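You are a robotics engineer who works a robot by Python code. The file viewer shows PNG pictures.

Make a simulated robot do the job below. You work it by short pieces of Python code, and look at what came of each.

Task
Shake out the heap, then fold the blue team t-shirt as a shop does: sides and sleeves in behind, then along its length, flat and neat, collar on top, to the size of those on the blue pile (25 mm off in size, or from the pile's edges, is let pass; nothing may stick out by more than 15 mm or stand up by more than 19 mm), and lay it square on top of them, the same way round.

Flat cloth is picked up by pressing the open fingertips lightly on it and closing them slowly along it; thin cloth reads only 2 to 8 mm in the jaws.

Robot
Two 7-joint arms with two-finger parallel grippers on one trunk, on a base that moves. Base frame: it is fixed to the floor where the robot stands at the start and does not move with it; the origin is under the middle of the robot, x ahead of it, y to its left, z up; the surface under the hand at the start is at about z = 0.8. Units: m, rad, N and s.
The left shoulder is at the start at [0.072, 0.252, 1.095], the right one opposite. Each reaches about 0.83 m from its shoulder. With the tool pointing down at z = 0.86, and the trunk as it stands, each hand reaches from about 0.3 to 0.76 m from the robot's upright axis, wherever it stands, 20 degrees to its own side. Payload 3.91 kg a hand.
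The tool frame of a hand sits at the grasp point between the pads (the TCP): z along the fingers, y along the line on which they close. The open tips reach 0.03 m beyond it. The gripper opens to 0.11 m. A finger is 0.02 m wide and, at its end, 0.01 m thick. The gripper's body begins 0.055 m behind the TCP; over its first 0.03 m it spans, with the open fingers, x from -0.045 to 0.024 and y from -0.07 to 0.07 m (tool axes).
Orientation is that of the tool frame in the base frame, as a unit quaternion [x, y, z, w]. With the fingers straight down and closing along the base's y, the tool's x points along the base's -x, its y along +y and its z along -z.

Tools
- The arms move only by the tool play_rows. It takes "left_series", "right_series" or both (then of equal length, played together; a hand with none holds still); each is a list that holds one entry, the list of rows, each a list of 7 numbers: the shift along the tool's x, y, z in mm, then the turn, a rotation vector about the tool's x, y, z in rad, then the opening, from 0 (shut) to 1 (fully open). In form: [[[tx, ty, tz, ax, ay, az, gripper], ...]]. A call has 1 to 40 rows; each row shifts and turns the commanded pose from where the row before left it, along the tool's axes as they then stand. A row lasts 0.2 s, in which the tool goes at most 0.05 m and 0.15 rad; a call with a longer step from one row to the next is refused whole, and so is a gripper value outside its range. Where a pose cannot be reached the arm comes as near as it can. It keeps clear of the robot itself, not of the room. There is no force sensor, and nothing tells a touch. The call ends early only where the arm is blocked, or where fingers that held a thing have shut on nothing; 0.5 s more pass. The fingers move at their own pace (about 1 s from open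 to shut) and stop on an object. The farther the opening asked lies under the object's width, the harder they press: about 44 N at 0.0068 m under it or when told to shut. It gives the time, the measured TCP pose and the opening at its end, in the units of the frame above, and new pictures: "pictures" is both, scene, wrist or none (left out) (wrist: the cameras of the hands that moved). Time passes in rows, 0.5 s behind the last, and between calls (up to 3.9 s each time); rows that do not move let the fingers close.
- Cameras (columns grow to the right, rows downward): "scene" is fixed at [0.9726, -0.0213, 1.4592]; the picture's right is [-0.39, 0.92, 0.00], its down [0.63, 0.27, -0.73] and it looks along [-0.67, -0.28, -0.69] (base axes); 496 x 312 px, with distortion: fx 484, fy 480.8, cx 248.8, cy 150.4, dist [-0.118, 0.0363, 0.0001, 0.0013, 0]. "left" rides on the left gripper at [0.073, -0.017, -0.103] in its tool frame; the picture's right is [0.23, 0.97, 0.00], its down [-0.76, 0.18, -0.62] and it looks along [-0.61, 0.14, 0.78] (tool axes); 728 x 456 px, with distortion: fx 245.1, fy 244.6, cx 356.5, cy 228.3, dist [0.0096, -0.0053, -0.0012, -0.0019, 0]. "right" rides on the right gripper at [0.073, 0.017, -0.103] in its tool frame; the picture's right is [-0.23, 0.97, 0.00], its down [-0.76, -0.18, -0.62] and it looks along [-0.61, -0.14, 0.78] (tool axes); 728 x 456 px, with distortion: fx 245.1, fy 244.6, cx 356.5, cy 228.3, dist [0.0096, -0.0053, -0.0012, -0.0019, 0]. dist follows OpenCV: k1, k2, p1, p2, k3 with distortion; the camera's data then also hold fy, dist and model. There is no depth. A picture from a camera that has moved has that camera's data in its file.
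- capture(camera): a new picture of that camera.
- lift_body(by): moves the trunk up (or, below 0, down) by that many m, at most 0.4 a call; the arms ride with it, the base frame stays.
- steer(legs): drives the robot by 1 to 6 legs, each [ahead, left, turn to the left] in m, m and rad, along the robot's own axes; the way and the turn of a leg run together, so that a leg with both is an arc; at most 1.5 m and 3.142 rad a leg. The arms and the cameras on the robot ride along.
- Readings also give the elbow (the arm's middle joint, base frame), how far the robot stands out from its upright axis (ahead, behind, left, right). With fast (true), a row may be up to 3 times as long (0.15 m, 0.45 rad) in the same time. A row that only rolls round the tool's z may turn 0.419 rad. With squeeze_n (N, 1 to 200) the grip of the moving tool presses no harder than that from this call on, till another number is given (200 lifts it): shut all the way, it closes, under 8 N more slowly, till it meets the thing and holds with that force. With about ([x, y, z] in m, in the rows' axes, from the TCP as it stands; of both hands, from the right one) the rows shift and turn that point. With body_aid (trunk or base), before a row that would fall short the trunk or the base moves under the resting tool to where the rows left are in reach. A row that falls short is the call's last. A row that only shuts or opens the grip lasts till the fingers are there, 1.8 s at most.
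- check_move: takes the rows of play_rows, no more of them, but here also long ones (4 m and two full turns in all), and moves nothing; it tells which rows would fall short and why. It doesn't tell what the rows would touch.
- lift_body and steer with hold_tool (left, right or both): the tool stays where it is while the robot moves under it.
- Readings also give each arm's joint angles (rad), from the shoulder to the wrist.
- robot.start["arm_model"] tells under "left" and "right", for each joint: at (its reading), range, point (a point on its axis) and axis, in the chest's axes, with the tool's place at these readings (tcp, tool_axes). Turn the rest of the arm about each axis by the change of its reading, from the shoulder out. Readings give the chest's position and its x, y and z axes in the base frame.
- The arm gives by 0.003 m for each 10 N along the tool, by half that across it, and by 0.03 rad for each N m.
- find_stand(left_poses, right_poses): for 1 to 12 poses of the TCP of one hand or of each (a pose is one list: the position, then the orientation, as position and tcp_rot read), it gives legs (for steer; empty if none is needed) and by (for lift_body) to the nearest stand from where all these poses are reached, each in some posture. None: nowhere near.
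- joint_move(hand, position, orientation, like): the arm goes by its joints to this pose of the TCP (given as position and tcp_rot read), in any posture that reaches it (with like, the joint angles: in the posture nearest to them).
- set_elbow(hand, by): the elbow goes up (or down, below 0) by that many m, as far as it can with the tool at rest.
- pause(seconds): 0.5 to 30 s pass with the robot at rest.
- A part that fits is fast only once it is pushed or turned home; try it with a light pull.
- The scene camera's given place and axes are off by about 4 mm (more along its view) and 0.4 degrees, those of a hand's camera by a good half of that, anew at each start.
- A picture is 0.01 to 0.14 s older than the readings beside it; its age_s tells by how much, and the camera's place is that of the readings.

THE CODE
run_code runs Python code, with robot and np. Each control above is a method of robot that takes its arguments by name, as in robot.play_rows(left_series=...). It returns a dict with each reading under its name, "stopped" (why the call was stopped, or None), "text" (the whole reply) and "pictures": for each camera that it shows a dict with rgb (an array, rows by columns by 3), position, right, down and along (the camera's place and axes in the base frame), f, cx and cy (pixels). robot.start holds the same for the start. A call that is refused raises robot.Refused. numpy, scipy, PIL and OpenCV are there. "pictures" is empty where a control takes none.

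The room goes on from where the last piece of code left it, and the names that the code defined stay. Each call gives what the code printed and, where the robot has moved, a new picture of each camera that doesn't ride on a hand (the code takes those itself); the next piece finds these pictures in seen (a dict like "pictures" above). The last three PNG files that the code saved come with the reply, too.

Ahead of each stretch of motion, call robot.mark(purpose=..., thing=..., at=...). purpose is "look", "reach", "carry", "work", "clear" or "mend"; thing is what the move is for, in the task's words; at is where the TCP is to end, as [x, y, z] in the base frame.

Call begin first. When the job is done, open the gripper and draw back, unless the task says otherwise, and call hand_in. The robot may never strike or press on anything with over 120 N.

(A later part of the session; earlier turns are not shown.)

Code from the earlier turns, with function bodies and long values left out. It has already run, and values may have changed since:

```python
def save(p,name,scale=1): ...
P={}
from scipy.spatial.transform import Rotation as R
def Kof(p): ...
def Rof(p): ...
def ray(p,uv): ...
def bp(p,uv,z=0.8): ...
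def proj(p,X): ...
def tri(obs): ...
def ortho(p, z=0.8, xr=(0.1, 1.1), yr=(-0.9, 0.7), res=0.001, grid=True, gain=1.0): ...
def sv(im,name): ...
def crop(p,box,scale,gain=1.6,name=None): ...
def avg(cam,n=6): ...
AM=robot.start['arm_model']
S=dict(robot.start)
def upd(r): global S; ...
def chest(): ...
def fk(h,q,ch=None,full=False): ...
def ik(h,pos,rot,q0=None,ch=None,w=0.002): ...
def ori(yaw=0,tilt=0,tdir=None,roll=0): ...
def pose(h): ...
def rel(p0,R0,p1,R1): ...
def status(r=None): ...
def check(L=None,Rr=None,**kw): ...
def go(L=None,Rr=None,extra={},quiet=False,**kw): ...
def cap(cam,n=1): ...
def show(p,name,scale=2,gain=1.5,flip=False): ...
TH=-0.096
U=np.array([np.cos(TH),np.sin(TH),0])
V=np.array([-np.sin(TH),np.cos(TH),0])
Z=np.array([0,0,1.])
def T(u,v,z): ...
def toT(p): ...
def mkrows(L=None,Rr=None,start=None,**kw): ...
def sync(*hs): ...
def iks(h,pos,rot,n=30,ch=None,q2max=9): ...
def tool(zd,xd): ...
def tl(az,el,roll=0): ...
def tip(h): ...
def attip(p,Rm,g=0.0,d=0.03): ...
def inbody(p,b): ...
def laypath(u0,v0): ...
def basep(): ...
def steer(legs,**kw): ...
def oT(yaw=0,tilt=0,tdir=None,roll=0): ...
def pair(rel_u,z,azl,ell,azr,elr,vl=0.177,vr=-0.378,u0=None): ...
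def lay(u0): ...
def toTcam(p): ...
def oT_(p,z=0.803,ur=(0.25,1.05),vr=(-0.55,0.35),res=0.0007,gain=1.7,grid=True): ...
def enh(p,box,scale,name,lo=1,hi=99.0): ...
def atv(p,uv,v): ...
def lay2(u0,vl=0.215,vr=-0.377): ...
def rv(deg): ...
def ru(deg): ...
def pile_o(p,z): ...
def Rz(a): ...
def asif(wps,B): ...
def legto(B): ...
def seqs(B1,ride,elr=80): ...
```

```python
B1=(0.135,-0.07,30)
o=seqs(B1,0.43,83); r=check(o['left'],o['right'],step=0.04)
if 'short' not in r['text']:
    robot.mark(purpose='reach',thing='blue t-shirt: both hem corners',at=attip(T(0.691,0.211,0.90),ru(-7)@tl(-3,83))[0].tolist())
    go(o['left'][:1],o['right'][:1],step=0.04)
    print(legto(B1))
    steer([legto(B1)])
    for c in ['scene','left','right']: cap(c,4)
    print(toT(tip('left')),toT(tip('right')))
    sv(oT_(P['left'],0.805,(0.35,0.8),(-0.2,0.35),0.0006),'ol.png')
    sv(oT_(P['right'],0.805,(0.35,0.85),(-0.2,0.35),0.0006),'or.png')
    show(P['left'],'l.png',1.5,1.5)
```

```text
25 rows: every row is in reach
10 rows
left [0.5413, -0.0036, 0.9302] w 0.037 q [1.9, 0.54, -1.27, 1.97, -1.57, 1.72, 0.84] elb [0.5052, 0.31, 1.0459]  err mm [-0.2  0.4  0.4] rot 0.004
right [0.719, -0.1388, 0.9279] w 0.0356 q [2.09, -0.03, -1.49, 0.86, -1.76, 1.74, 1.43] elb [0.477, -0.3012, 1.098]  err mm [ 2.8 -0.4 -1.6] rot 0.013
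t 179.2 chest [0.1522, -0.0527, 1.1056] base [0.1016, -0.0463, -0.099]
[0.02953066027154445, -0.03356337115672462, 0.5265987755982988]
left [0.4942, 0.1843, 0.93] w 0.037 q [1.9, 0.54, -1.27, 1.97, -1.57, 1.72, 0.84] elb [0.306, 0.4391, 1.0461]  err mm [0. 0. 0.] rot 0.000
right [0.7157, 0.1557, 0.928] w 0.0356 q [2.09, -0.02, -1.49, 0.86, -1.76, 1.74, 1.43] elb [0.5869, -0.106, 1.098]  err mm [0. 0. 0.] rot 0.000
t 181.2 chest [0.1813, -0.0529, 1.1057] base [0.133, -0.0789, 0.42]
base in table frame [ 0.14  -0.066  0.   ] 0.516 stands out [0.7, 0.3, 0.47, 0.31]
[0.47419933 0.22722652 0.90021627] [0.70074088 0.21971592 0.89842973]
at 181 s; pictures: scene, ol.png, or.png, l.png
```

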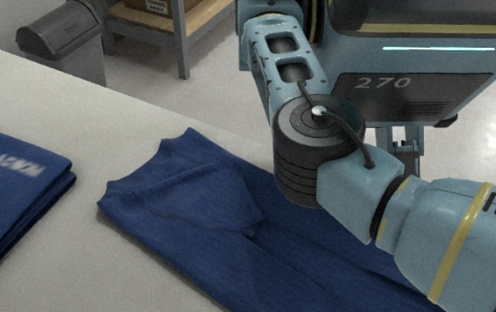

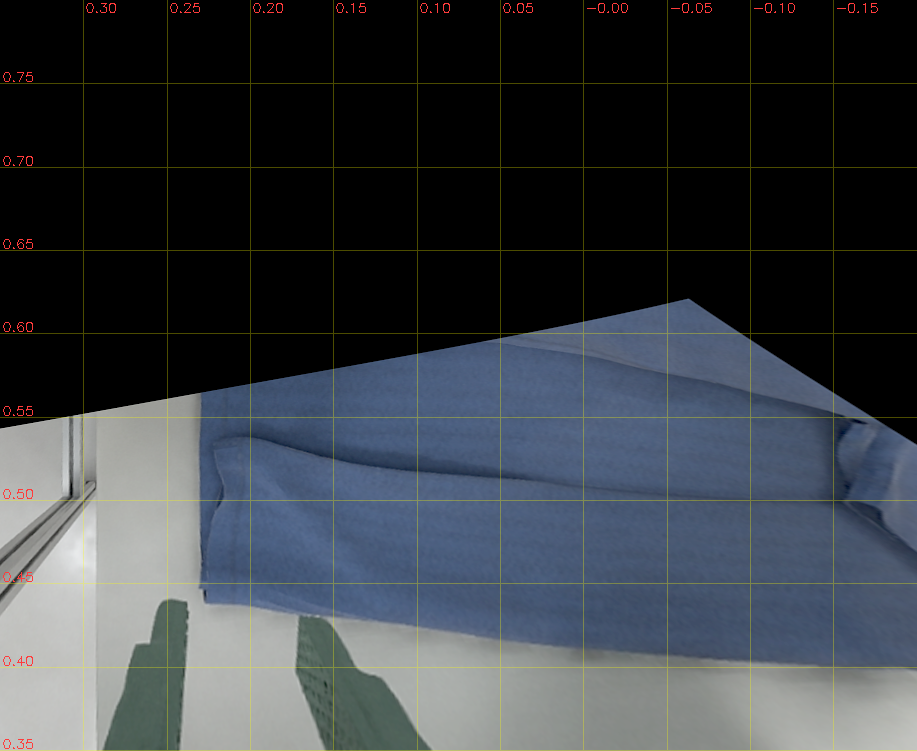

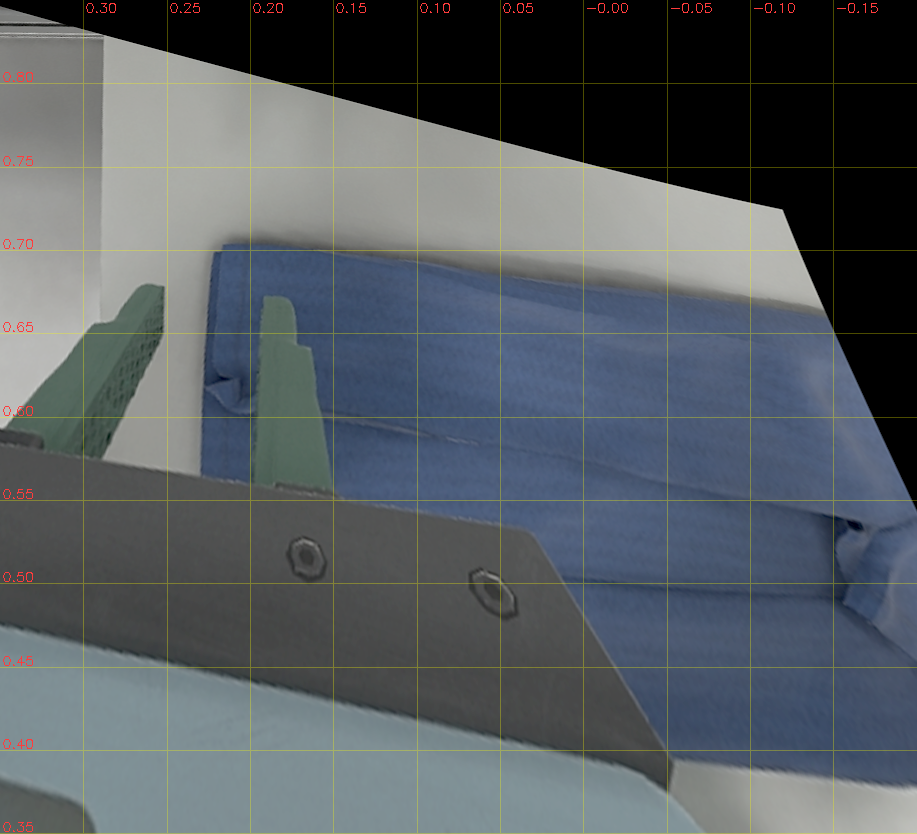

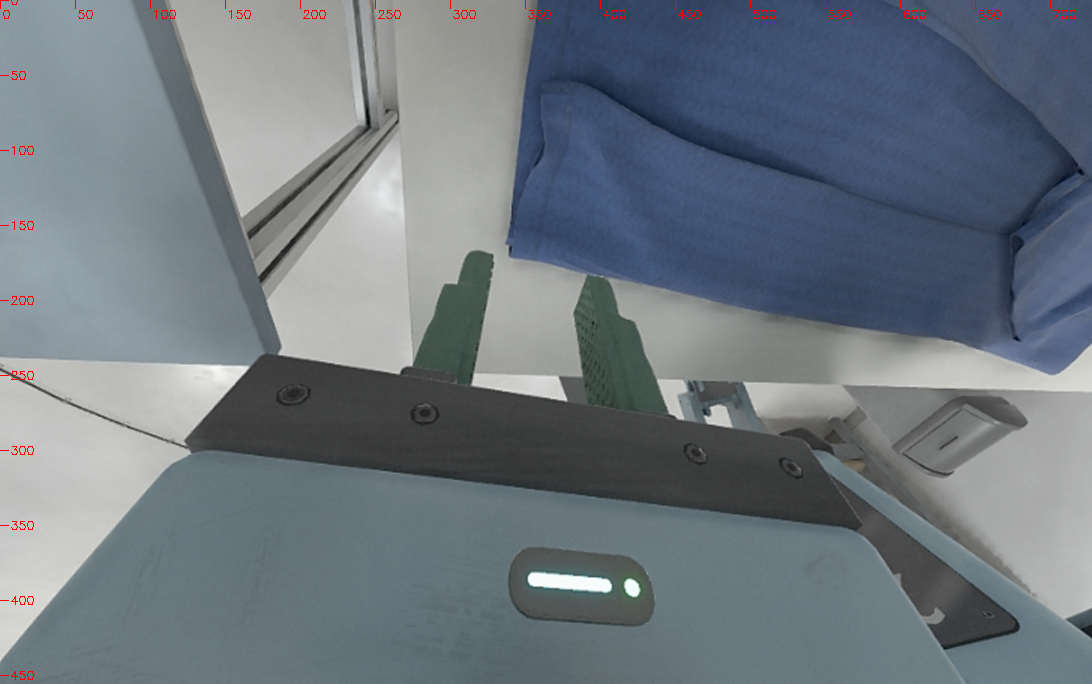

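```python
RLg=ru(-5)@tl(-2,90); RRg=ru(-5)@tl(-4,85)
gl=np.array([0.465,0.217]); gr=np.array([0.676,0.211])
L=[attip(T(*gl,0.83),RLg,0.33),attip(T(*gl,0.812),RLg,0.33)]
Rr=[attip(T(*gr,0.83),RRg,0.33),attip(T(*gr,0.810),RRg,0.33)]
r=check(L,Rr,ns=[3,2])
if 'short' not in r['text']:
    robot.mark(purpose='reach',thing='blue t-shirt: both hem corners',at=Rr[1][0].tolist())
    go(L,Rr,ns=[3,2])
    for c in ['left','right']: cap(c,4)
    crop(P['left'],(240,60,480,240),4.5,1.8,'a.png'); crop(P['right'],(240,60,480,240),4.5,1.8,'b.png')
    print(toT(tip('left')),toT(tip('right')))
```

```text
5 rows: every row is in reach
5 rows
left [0.4838, 0.1736, 0.8416] w 0.037 q [1.76, 0.53, -1.39, 2.0, -1.78, 1.63, 0.88] elb [0.2979, 0.433, 1.001]  err mm [-0.1 -0.4 -0.3] rot 0.004
right [0.6907, 0.1481, 0.839] w 0.0356 q [1.94, 0.05, -1.53, 1.04, -1.82, 1.61, 1.58] elb [0.5971, -0.1298, 1.0462]  err mm [-0.1 -0.2 -0.8] rot 0.005
t 182.5 chest [0.1815, -0.0527, 1.1057] base [0.1331, -0.0789, 0.42]
[0.46483223 0.21659235 0.81171147] [0.6759957  0.21078208 0.80925461]
at 183 s; pictures: scene, a.png, b.png
```

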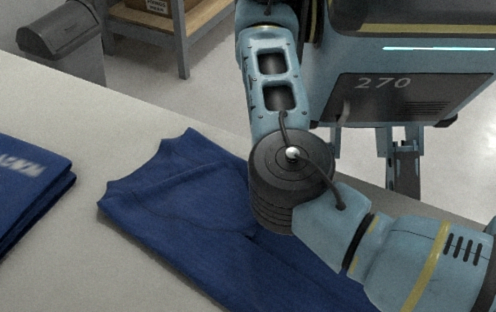

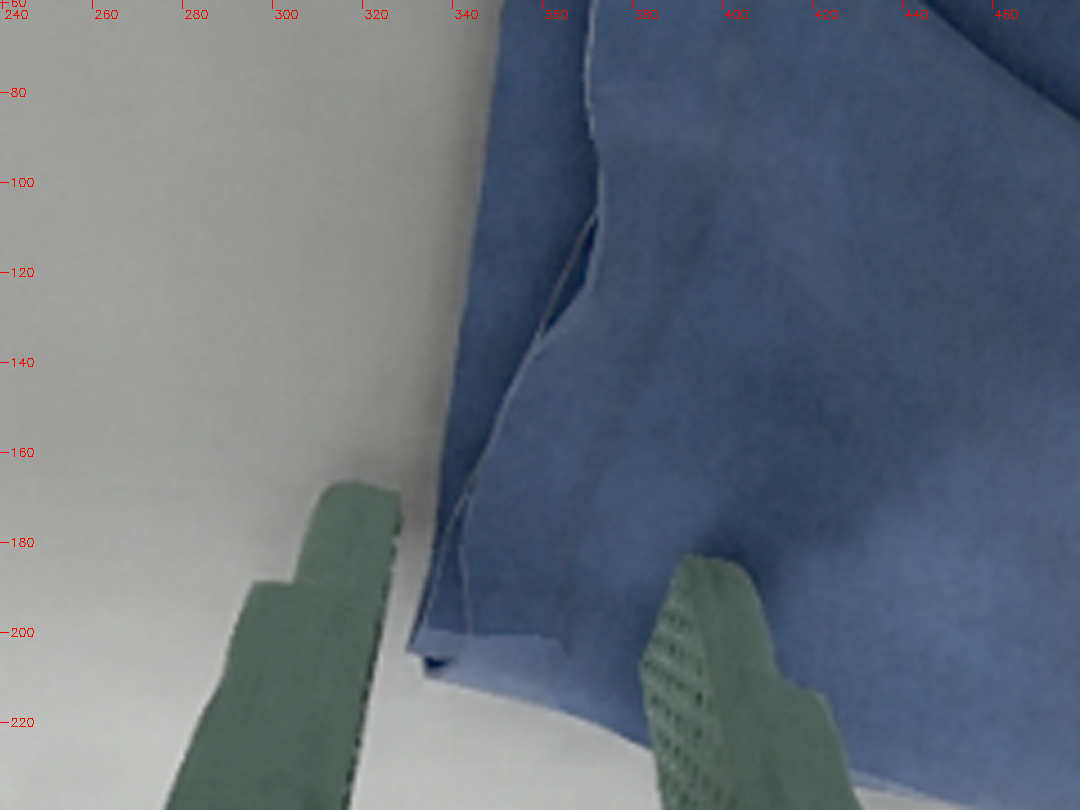

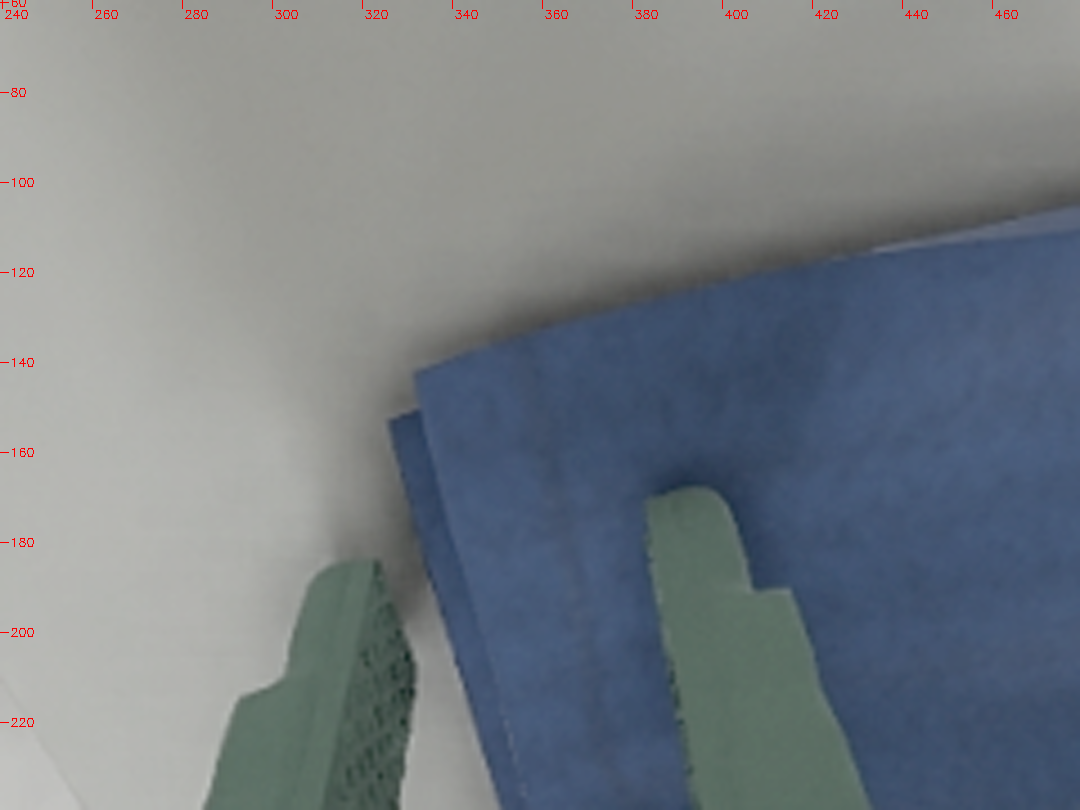

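```python
zl,zr=0.805,0.803
robot.mark(purpose='reach',thing='blue t-shirt: both hem corners',at=attip(T(*gr,zr),RRg)[0].tolist())
go([attip(T(*gl,zl),RLg,0.33)],[attip(T(*gr,zr),RRg,0.33)],ns=[2])
for c in ['left','right']: cap(c,4)
crop(P['left'],(240,60,480,240),4.5,1.8,'a.png'); crop(P['right'],(240,60,480,240),4.5,1.8,'b.png')
print(toT(tip('left')),toT(tip('right')))
```

```text
2 rows
left [0.484, 0.174, 0.8355] w 0.037 q [1.75, 0.53, -1.4, 2.0, -1.79, 1.62, 0.87] elb [0.2969, 0.432, 0.9981]  err mm [ 0.1 -0.   0.6] rot 0.004
right [0.6905, 0.1482, 0.834] w 0.0357 q [1.94, 0.05, -1.53, 1.04, -1.82, 1.6, 1.57] elb [0.596, -0.1299, 1.0441]  err mm [-0.3 -0.1  1.2] rot 0.005
t 183.2 chest [0.1811, -0.0528, 1.1057] base [0.1331, -0.0789, 0.42]
[0.46499297 0.21700968 0.80561147] [0.67578653 0.21092207 0.80424893]
at 183 s; pictures: scene, a.png, b.png
```

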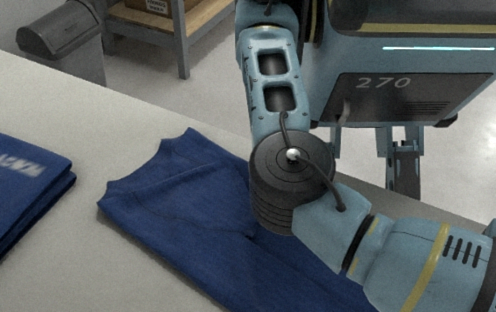

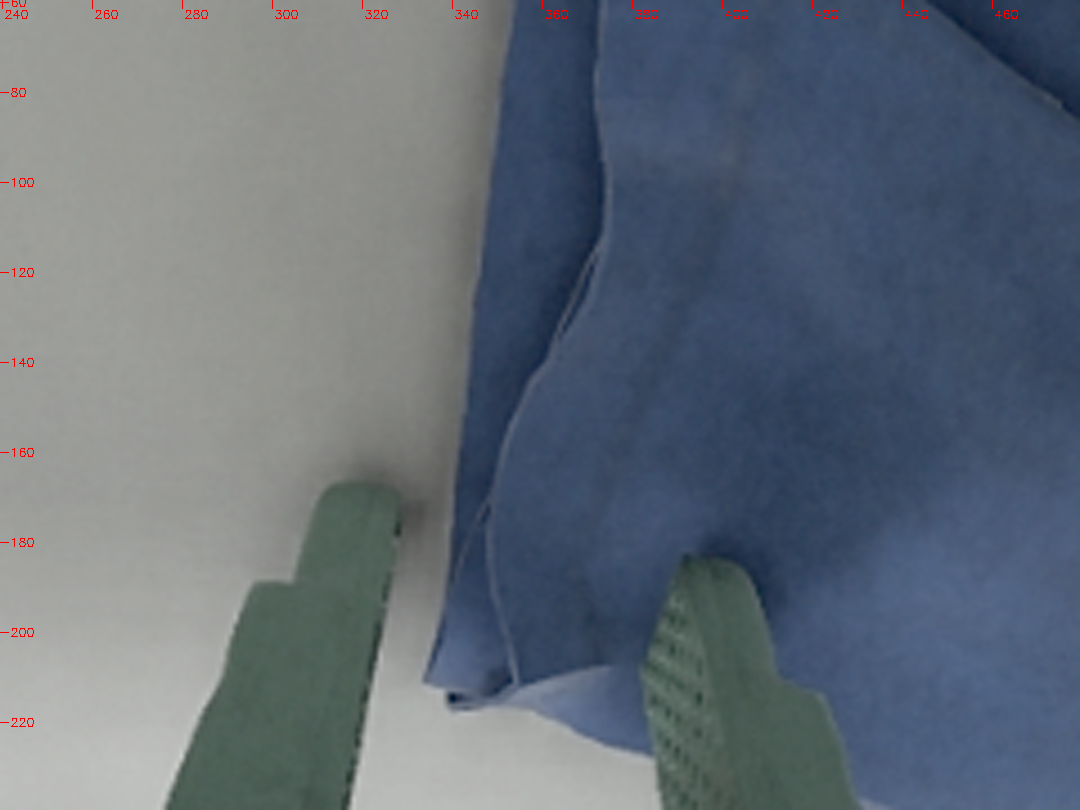

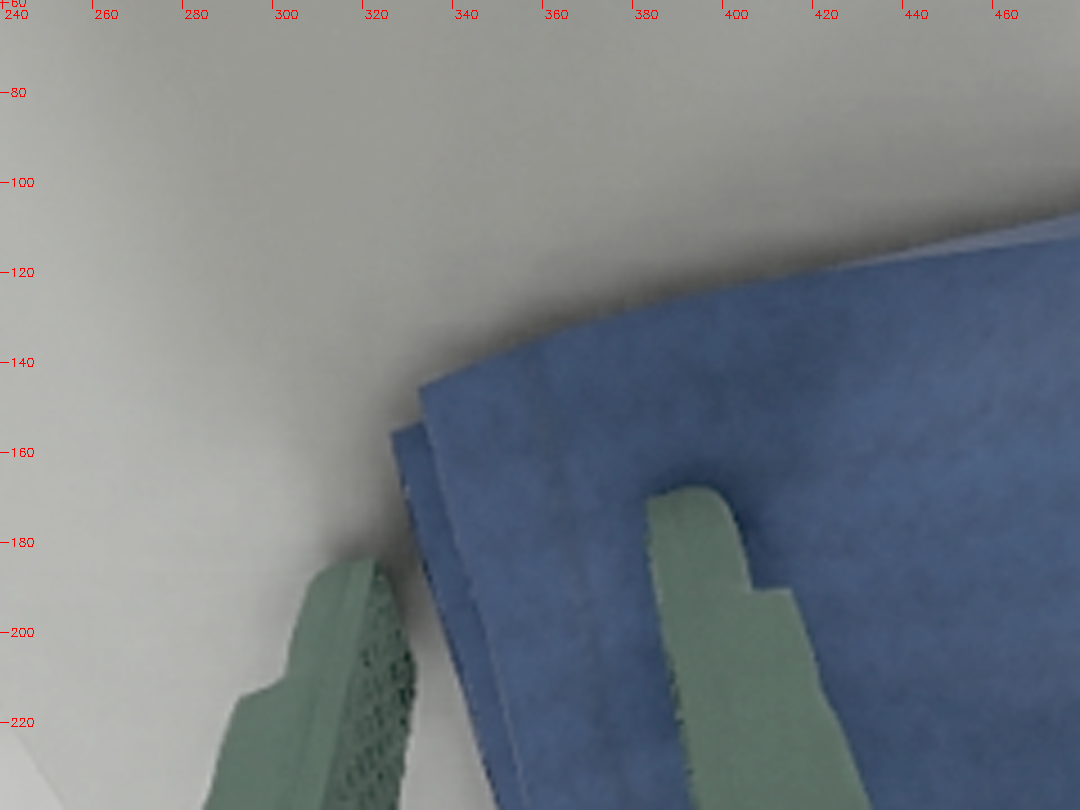

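```python
gl2=gl+np.array([-0.0006,-0.016]); gr2=gr+np.array([-0.001,-0.016])
L=[attip(T(*gl2,0.8038),RLg,0.0),(None,None,0.0)]; Rr=[attip(T(*gr2,0.8028),RRg,0.0),(None,None,0.0)]
robot.mark(purpose='work',thing='blue t-shirt: pinch the hem corners',at=Rr[0][0].tolist())
go(L,Rr,ns=[6,1])
for c in ['left','right']: cap(c,4)
crop(P['left'],(240,60,480,240),4.5,1.8,'a.png'); crop(P['right'],(240,60,480,240),4.5,1.8,'b.png')
print(toT(tip('left')),toT(tip('right')))
```

```text
7 rows
left [0.4817, 0.1588, 0.8363] w 0.0053 q [1.75, 0.5, -1.4, 2.01, -1.8, 1.62, 0.92] elb [0.3041, 0.4251, 0.996]  err mm [-0.1  0.6  2.6] rot 0.003
right [0.6877, 0.1339, 0.8357] w 0.0033 q [1.93, 0.11, -1.53, 1.13, -1.82, 1.61, 1.6] elb [0.604, -0.147, 1.0431]  err mm [-0.6  1.5  3.1] rot 0.003
t 184.7 chest [0.1809, -0.053, 1.1057] base [0.1331, -0.0789, 0.42]
[0.4643421  0.20160505 0.80641614] [0.67437666 0.19642984 0.80594856]
at 185 s; pictures: scene, a.png, b.png
```

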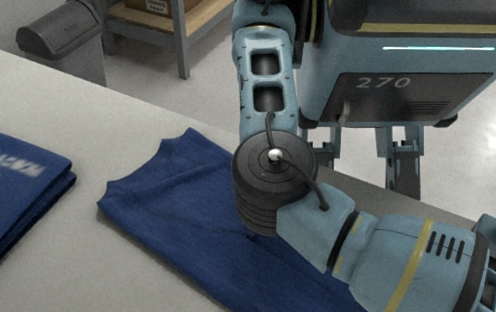

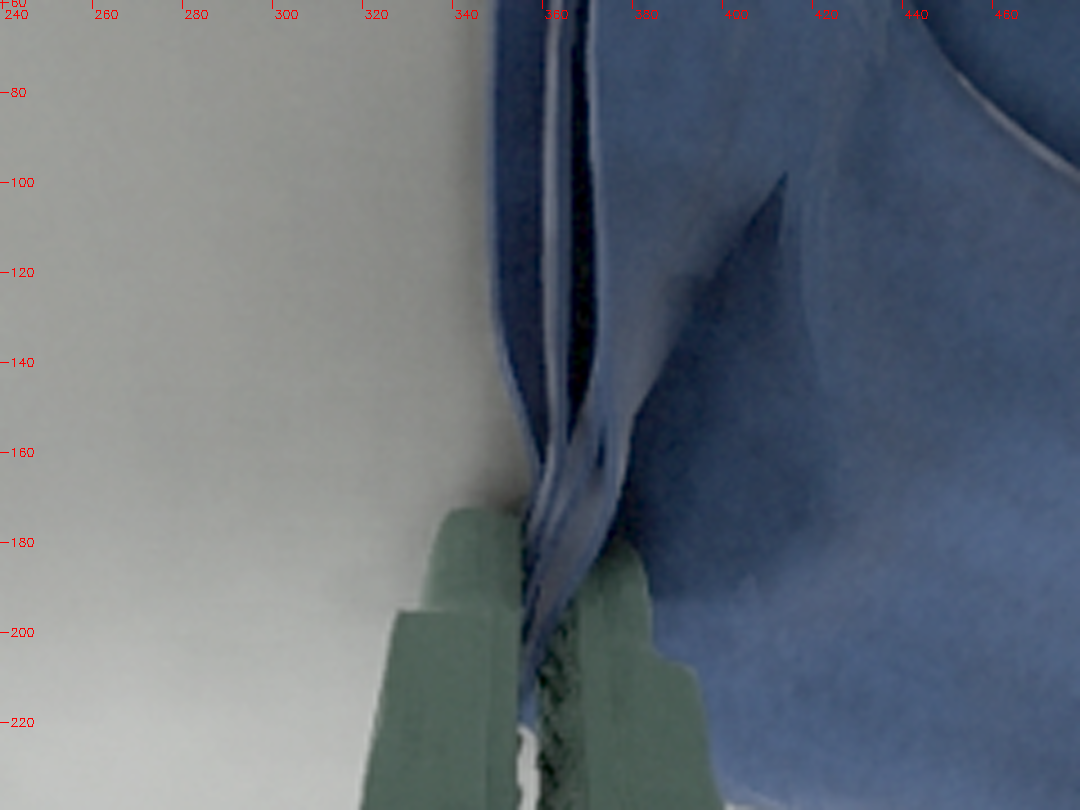

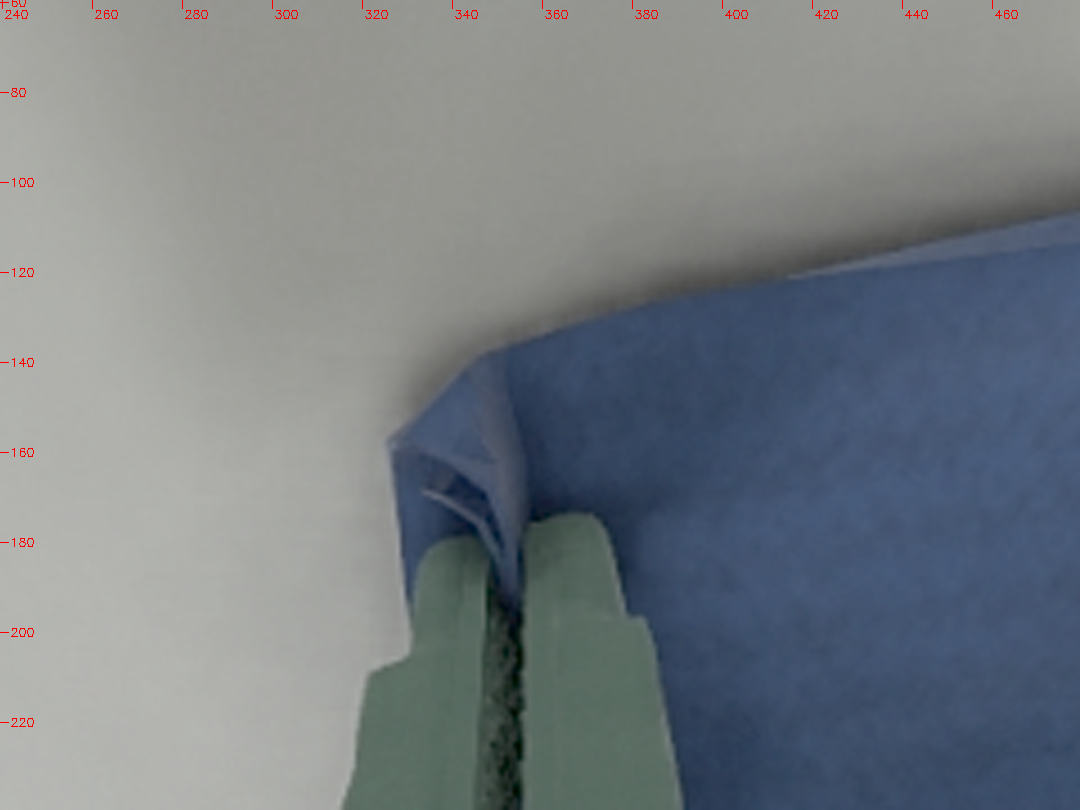

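```python
mid0=(gl2+gr2)/2; D=np.linalg.norm(gr2-gl2); print(mid0,D,np.degrees(np.arctan2(*(gr2-gl2)[::-1])))
def hem(mid,ang,z,tilt,dD=0,elr=88):
    e=np.array([np.cos(np.radians(ang)),np.sin(np.radians(ang))])*(D+dD)/2
    Rt=R.from_rotvec(np.radians(tilt)*(np.cos(np.radians(ang))*U+np.sin(np.radians(ang))*V)).as_matrix()
    return attip(T(*(mid-e),z+0.001),Rt@tl(ang,90),0), attip(T(*(mid+e),z),Rt@tl(ang,elr),0)
ax=np.array([-0.139,-0.99])
W=[hem(mid0+0.002*ax,-5,0.87,-4,elr=85),hem(mid0+0.04*ax,-7.5,0.945,-2,elr=85),hem(mid0+0.11*ax,-7.5,1.0,0,elr=86)]
L=[w[0] for w in W]; Rr=[w[1] for w in W]
r=check(L,Rr,ns=[4,4,4])
if 'short' not in r['text']:
    robot.mark(purpose='work',thing='blue t-shirt: fold along its length',at=Rr[-1][0].tolist())
    go(L,Rr,ns=[4,4,4])
    for c in ['scene','left','right']: cap(c,4)
    show(P['scene'],'s.png',2,1.5); show(P['left'],'l.png',1.5,1.5); show(P['right'],'r.png',1.5,1.5)
```

```text
[0.5697 0.198 ] 0.21068545274887873 -1.6319169538260128
12 rows: every row is in reach
12 rows
left [0.4574, 0.0599, 1.0309] w 0.0036 q [2.3, 0.21, -1.36, 1.97, -1.29, 1.72, 1.17] elb [0.375, 0.3532, 1.1658]  err mm [-0.4  0.7 -0.1] rot 0.005
right [0.6612, 0.0116, 1.0295] w 0.0033 q [2.3, 0.53, -1.47, 1.69, -1.44, 1.78, 1.82] elb [0.6282, -0.286, 1.158]  err mm [ 0.2 -0.7 -0.4] rot 0.008
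t 188.1 chest [0.1817, -0.0523, 1.1041] base [0.133, -0.079, 0.42]
at 188 s; pictures: scene, s.png, l.png, r.png
```

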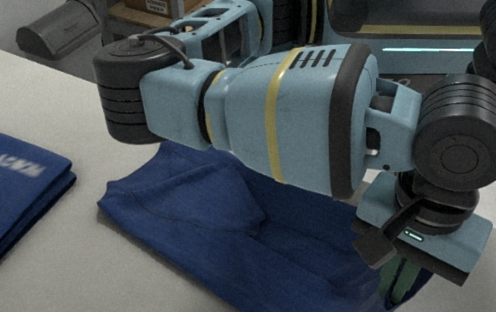

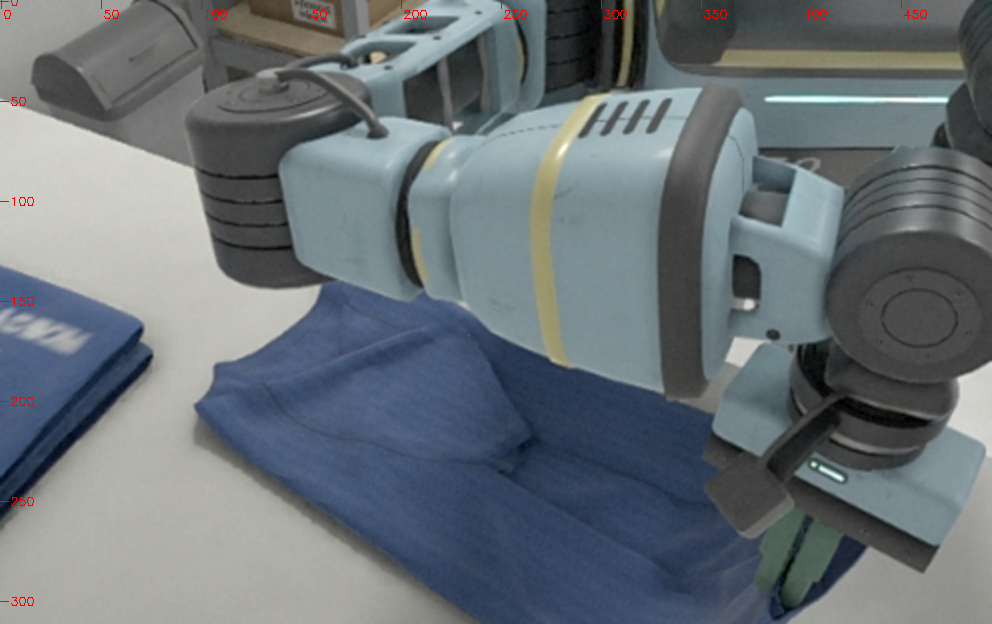

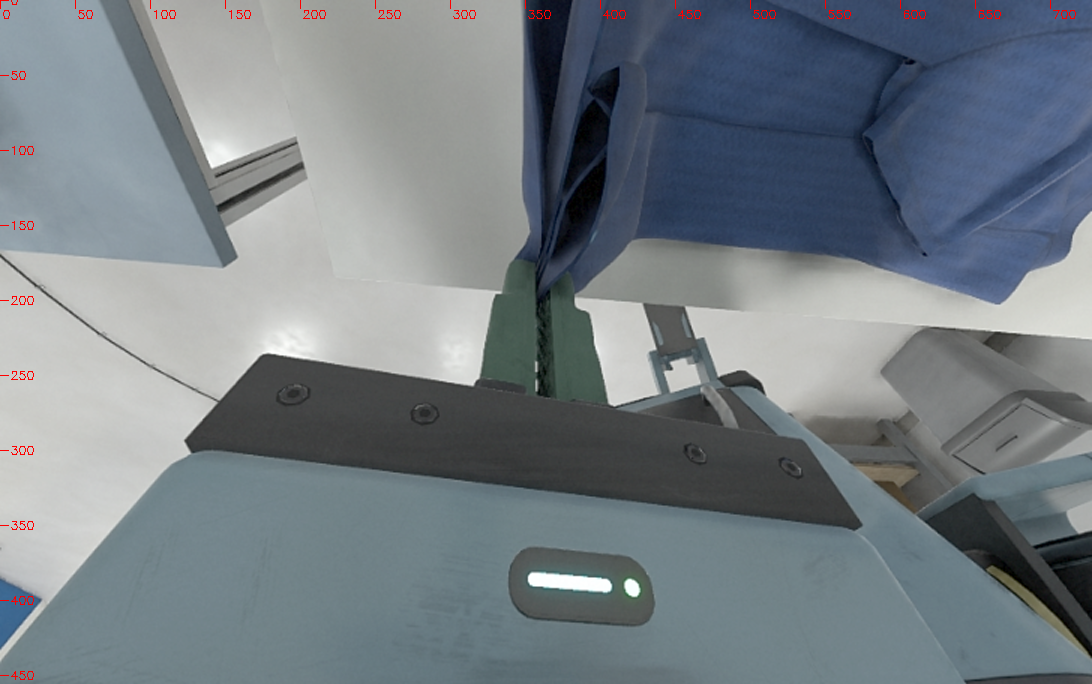

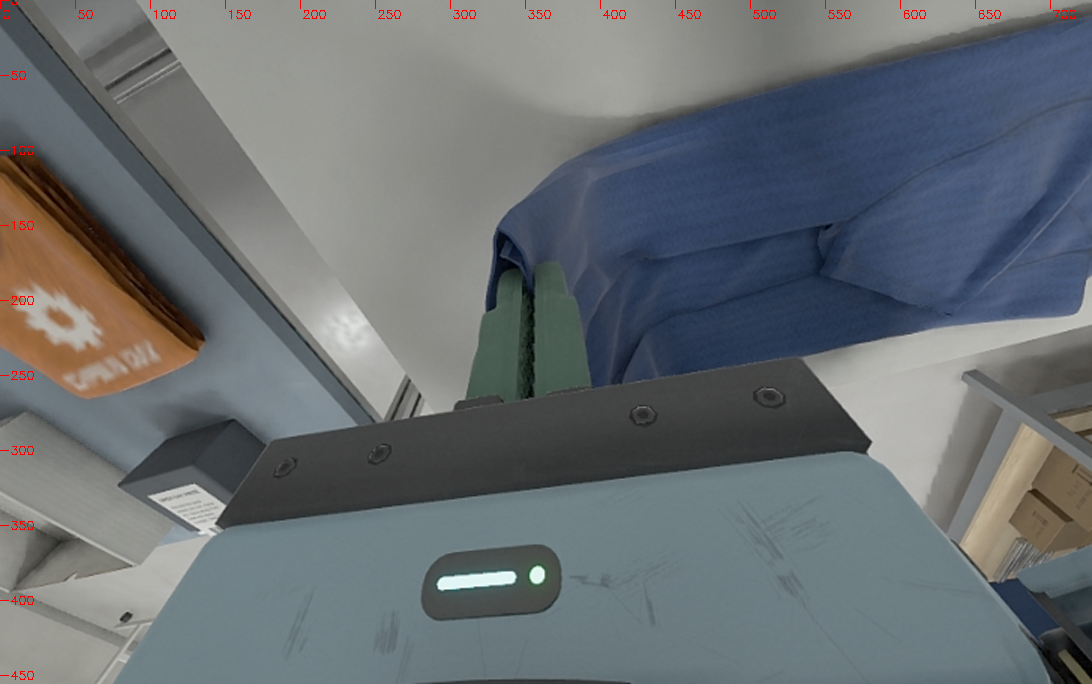

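```python
midT=np.array([0.488,-0.372]); mid1=mid0+0.11*ax
def laydown(tilt):
    d=(midT-mid1)/np.linalg.norm(midT-mid1)
    return [hem(midT-0.06*d,-9.5,0.93,tilt*0.5,elr=88),hem(midT-0.015*d,-9.5,0.86,tilt,elr=90),hem(midT,-9.5,0.818,tilt,elr=90)]
b=toT(basep()[0]); hd=np.degrees(basep()[1]-TH)
for ride,dh in [(0.35,0),(0.35,-2),(0.35,-15),(0.35,-22)]:
    d=(midT-mid1)/np.linalg.norm(midT-mid1)
    B2=(b[0]+ride*d[0],b[1]+ride*d[1],hd+dh)
    for tilt in (0,20):
        W=laydown(tilt); print(np.round(B2,3),tilt); check(asif([w[0] for w in W],B2),asif([w[1] for w in W],B2),step=0.03)
```

```text
[ 0.09  -0.412 29.565] 0
9 rows: every row is in reach
[ 0.09  -0.412 29.565] 20
9 rows: left hand would fall short: row 9 (row 9: the arm would meet the robot's body; short by 0.021 m and 0.0 rad; the last pose is in reach with the trunk moved by 0.05 m; with body_aid the robot looks for a place from which the rows are in reach)
[ 0.09  -0.412 27.565] 0
8 rows: every row is in reach
[ 0.09  -0.412 27.565] 20
8 rows: every row is in reach
[ 0.09  -0.412 14.565] 0
9 rows: every row is in reach
[ 0.09  -0.412 14.565] 20
9 rows: every row is in reach
[ 0.09  -0.412  7.565] 0
11 rows: every row is in reach
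[ 0.09  -0.412  7.565] 20
11 rows: every row is in reach
at 189 s; pictures: scene
```

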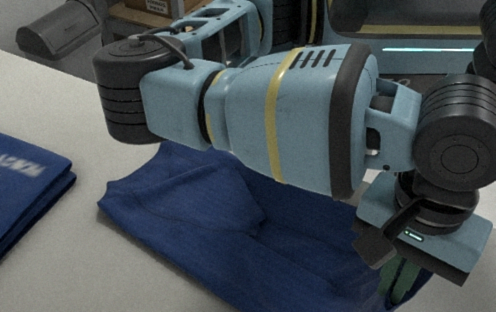

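```python
d=(midT-mid1)/np.linalg.norm(midT-mid1)
m2=mid1+0.355*d
relm=mid1-b[:2]; a=np.radians(-2); Bp=m2-np.array([[np.cos(a),-np.sin(a)],[np.sin(a),np.cos(a)]])@relm
B2=(Bp[0],Bp[1],hd-2); print(B2,legto(B2))
robot.mark(purpose='work',thing='blue t-shirt: fold along its length',at=hem(m2,-9.5,1.0,0)[1][0].tolist())
steer([legto(B2)])
for c in ['scene','left','right']: cap(c,4)
print(toT(tip('left')),toT(tip('right')))
show(P['scene'],'s.png',2,1.5); show(P['left'],'l.png',1.5,1.5); show(P['right'],'r.png',1.5,1.5)
```

```text
(np.float64(0.08419668596988727), np.float64(-0.4027037206391386), np.float64(27.56462222875048)) [-0.21468948379898323, -0.26544848698421103, -0.034906585039886584]
left [0.3678, -0.2804, 1.031] w 0.0036 q [2.3, 0.21, -1.36, 1.97, -1.29, 1.72, 1.16] elb [0.2948, 0.0149, 1.166]  err mm [0. 0. 0.] rot 0.000
right [0.5694, -0.336, 1.0295] w 0.0033 q [2.3, 0.54, -1.46, 1.69, -1.44, 1.77, 1.82] elb [0.526, -0.634, 1.1571]  err mm [0. 0. 0.] rot 0.000
t 191.8 chest [0.0881, -0.383, 1.1041] base [0.039, -0.3995, 0.382]
base in table frame [ 0.077 -0.394  0.   ] 0.478 stands out [0.58, 0.3, 0.36, 0.46]
[ 0.39303732 -0.24403618  1.0010006 ] [ 0.60101331 -0.28018628  0.99957029]
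at 192 s; pictures: scene, s.png, l.png, r.png
```

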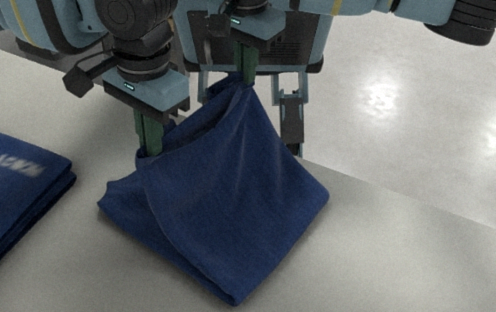

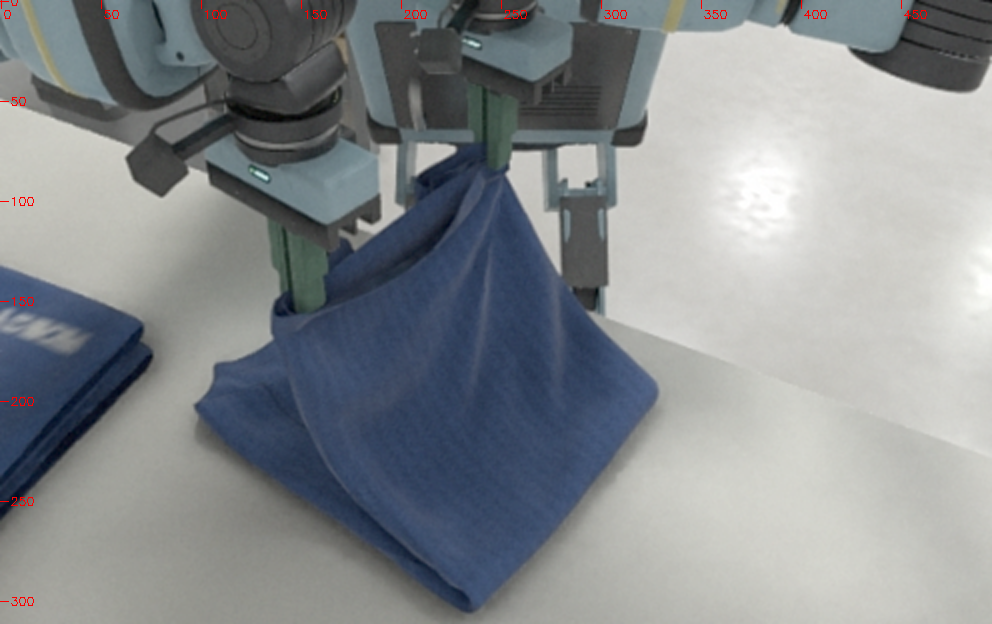

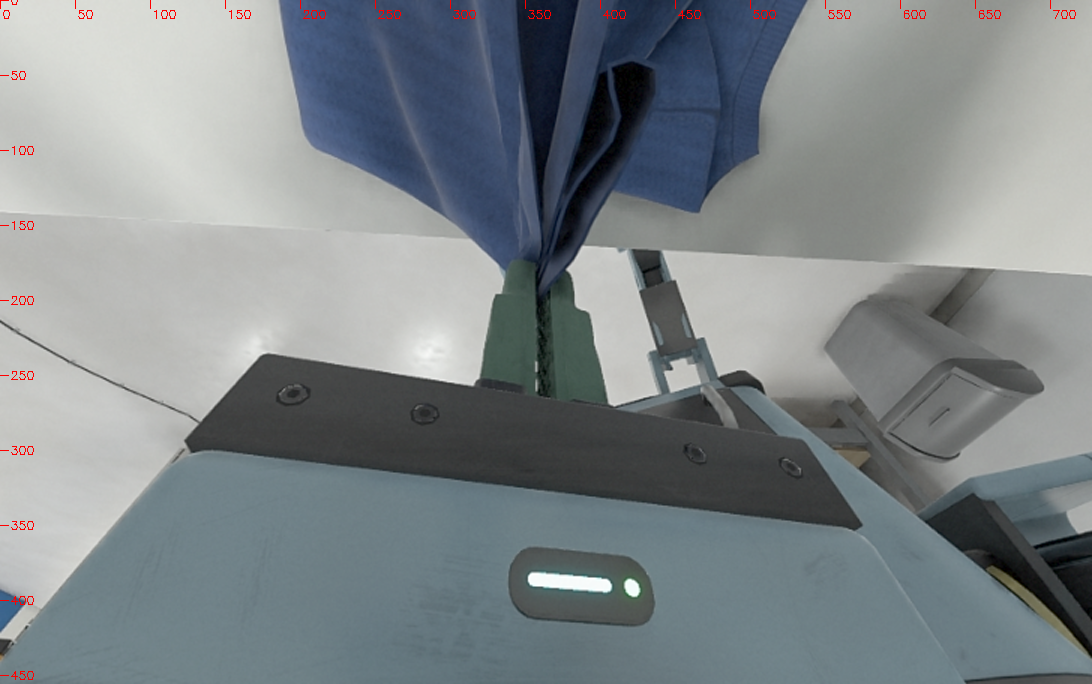

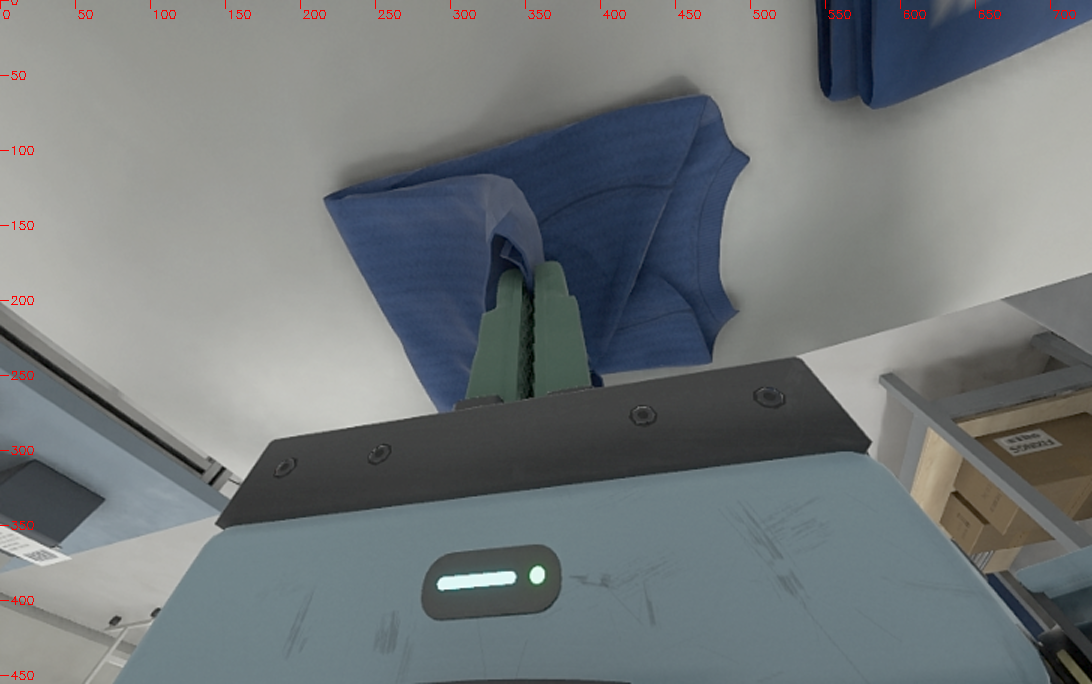

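```python
sv(oT_(P['scene'],0.808,(0.3,0.8),(-0.55,0.05),0.0006),'o.png')
sv(oT_(P['left'],0.806,(0.3,0.8),(-0.55,0.05),0.0006),'ol.png')
sv(oT_(P['right'],0.806,(0.3,0.8),(-0.55,0.05),0.0006),'or.png')
def tT(*obs):
    r=tri(list(obs)); return r
for nm,o in [('far fold corner',[(P['scene'],(236,305)),(P['right'],(216,132))]),('near fold corner',[(P['scene'],(329,195)),(P['left'],(206,97))]),
             ('far shoulder',[(P['scene'],(97.5,203)),(P['right'],(473,64))]),('far neck',[(P['scene'],(107,182)),(P['right'],(499.5,106))]),
             ('near neck',[(P['left'],(506,102)),(P['right'],(492.5,208))]),('near sh',[(P['left'],(466,141)),(P['right'],(473,242))])]:
    r=tri(o); X=r[0] if isinstance(r,tuple) else r; print(nm,toT(X).round(4),r[1] if isinstance(r,tuple) else '')
```

```text
far fold corner [ 0.6631 -0.1097  0.8106] [0.004809415347665125, 0.004809415347665362]
near fold corner [ 0.3972 -0.0702  0.8093] [0.00235678182200751, 0.0023567818220075246]
far shoulder [ 0.6097 -0.4217  0.8098] [0.0034685387450593508, 0.003468538745059295]
far neck [ 0.5513 -0.4513  0.7955] [0.004659183336398379, 0.004659183336398542]
near neck [ 0.415  -0.4191  0.8178] [0.0002579105597178296, 0.00025791055971773026]
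near sh [ 0.3721 -0.3812  0.831 ] [0.000809628156479532, 0.0008096281564794416]
at 192 s; pictures: o.png, ol.png, or.png
```

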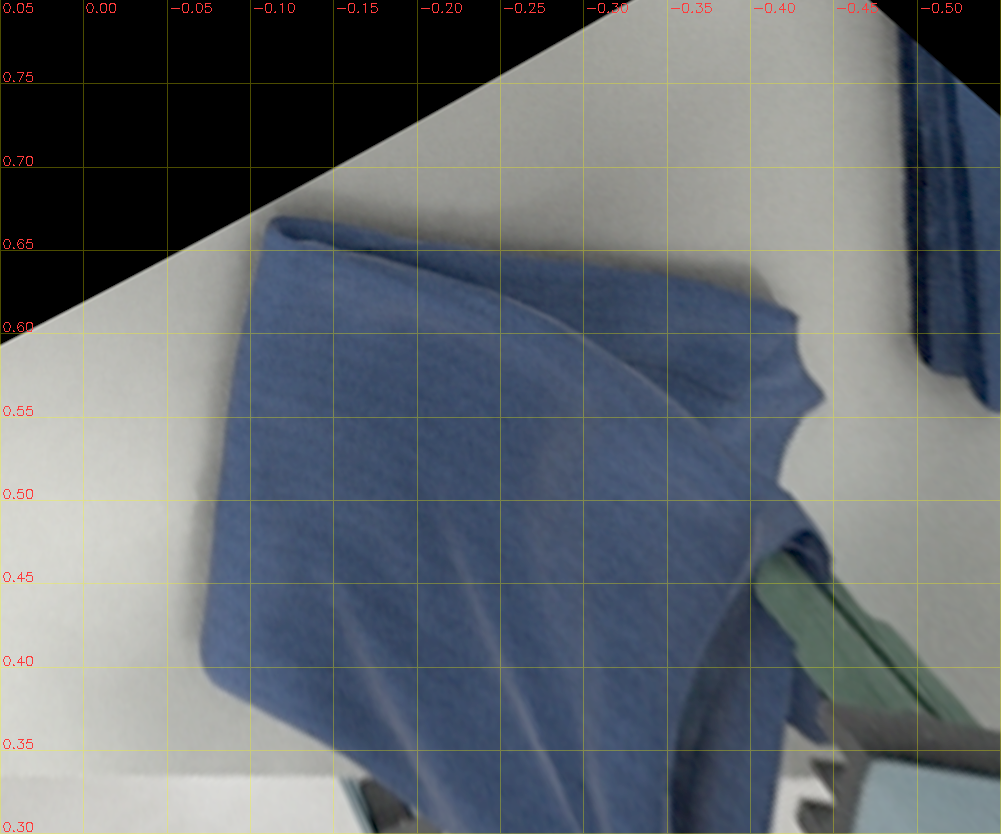

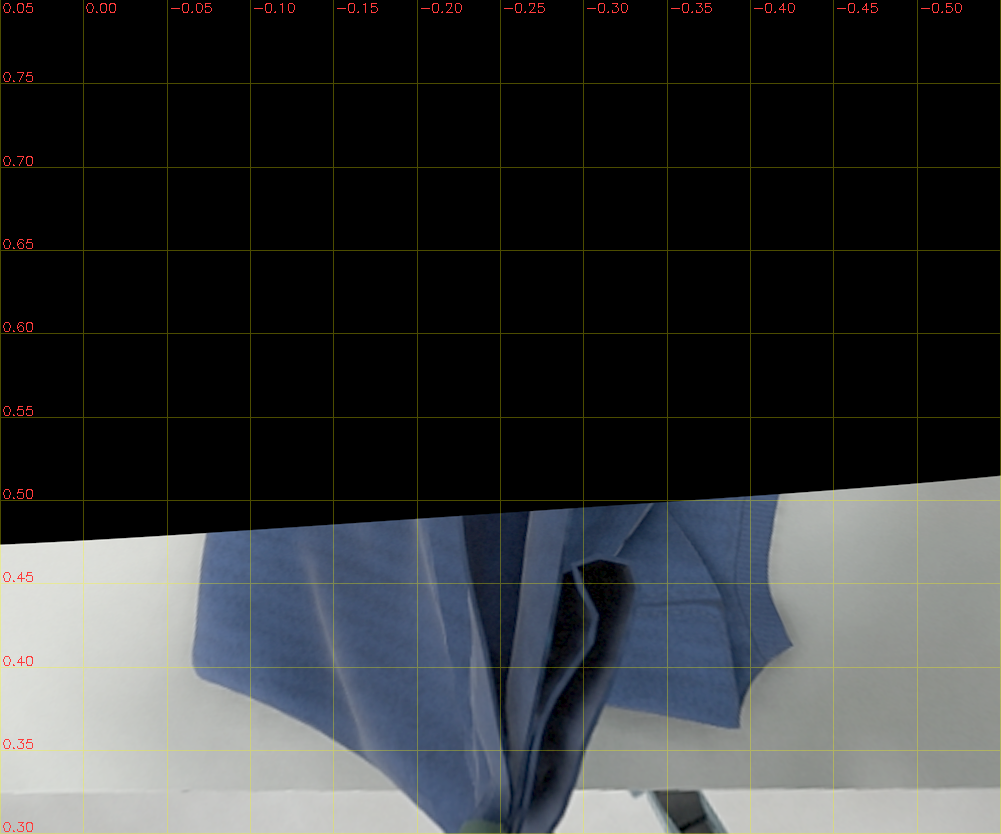

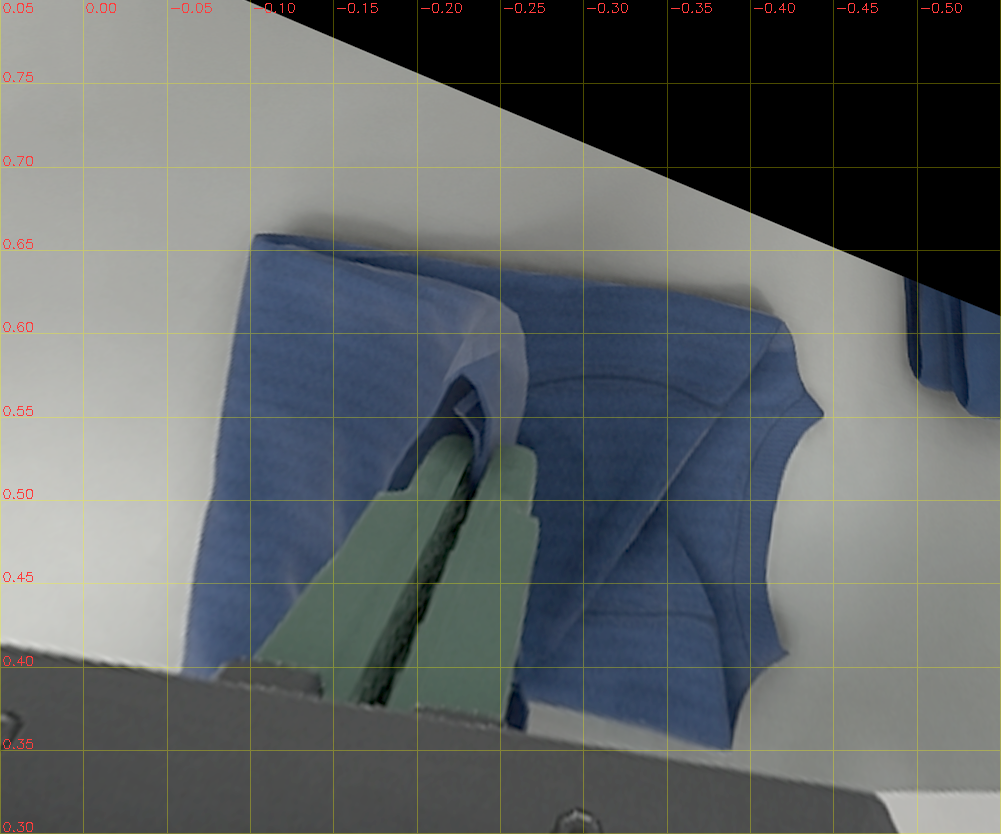

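```python
midT=np.array([0.492,-0.372]); m=(toT(tip('left'))[:2]+toT(tip('right'))[:2])/2
d=(midT-m)/np.linalg.norm(midT-m); print(m,d)
for tilt in (20,15,10,5,0):
    W=[hem(midT-0.062*d,-9.5,0.93,tilt*0.5,elr=88),hem(midT-0.018*d,-9.3,0.862,tilt,elr=90),hem(midT-0.003*d,-9.3,0.828,tilt,elr=90),hem(midT+0.005*d,-9.3,0.818,tilt,elr=90)]
    L=[w[0] for w in W]; Rr=[w[1] for w in W]
    r=check(L,Rr,ns=[4,4,3,1])
    if 'short' not in r['text']: break
print(tilt)
if 'short' not in r['text']:
    robot.mark(purpose='work',thing='blue t-shirt: fold along its length',at=Rr[2][0].tolist())
    go(L[:3],Rr[:3],ns=[4,4,3])
    for c in ['scene','left','right']: cap(c,4)
    show(P['scene'],'s.png',2,1.5); show(P['left'],'l.png',1.5,1.5); show(P['right'],'r.png',1.5,1.5)
```

```text
[ 0.49702531 -0.26211123] [-0.04568314 -0.99895598]
12 rows: left hand would fall short: row 10, 11, 12 (row 10: the arm would meet the robot's body; short by 0.012 m and 0.0 rad; the last pose is in reach with the trunk moved by 0.1 m; with body_aid the robot looks for a place from which the rows are in reach)
12 rows: every row is in reach
15
11 rows
left [0.3505, -0.3953, 0.8582] w 0.0034 q [2.03, -0.27, -1.69, 1.79, -1.69, 1.74, 1.42] elb [0.3431, -0.1349, 1.07]  err mm [-0.2 -0.2  0.2] rot 0.005
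right [0.5541, -0.4482, 0.8575] w 0.0033 q [1.92, 1.06, -1.53, 2.12, -1.74, 1.26, 1.71] elb [0.4741, -0.7969, 1.0611]  err mm [-0.3  0.7  0.5] rot 0.003
t 195.9 chest [0.0881, -0.3835, 1.104] base [0.0389, -0.3999, 0.382]
at 196 s; pictures: scene, s.png, l.png, r.png
```

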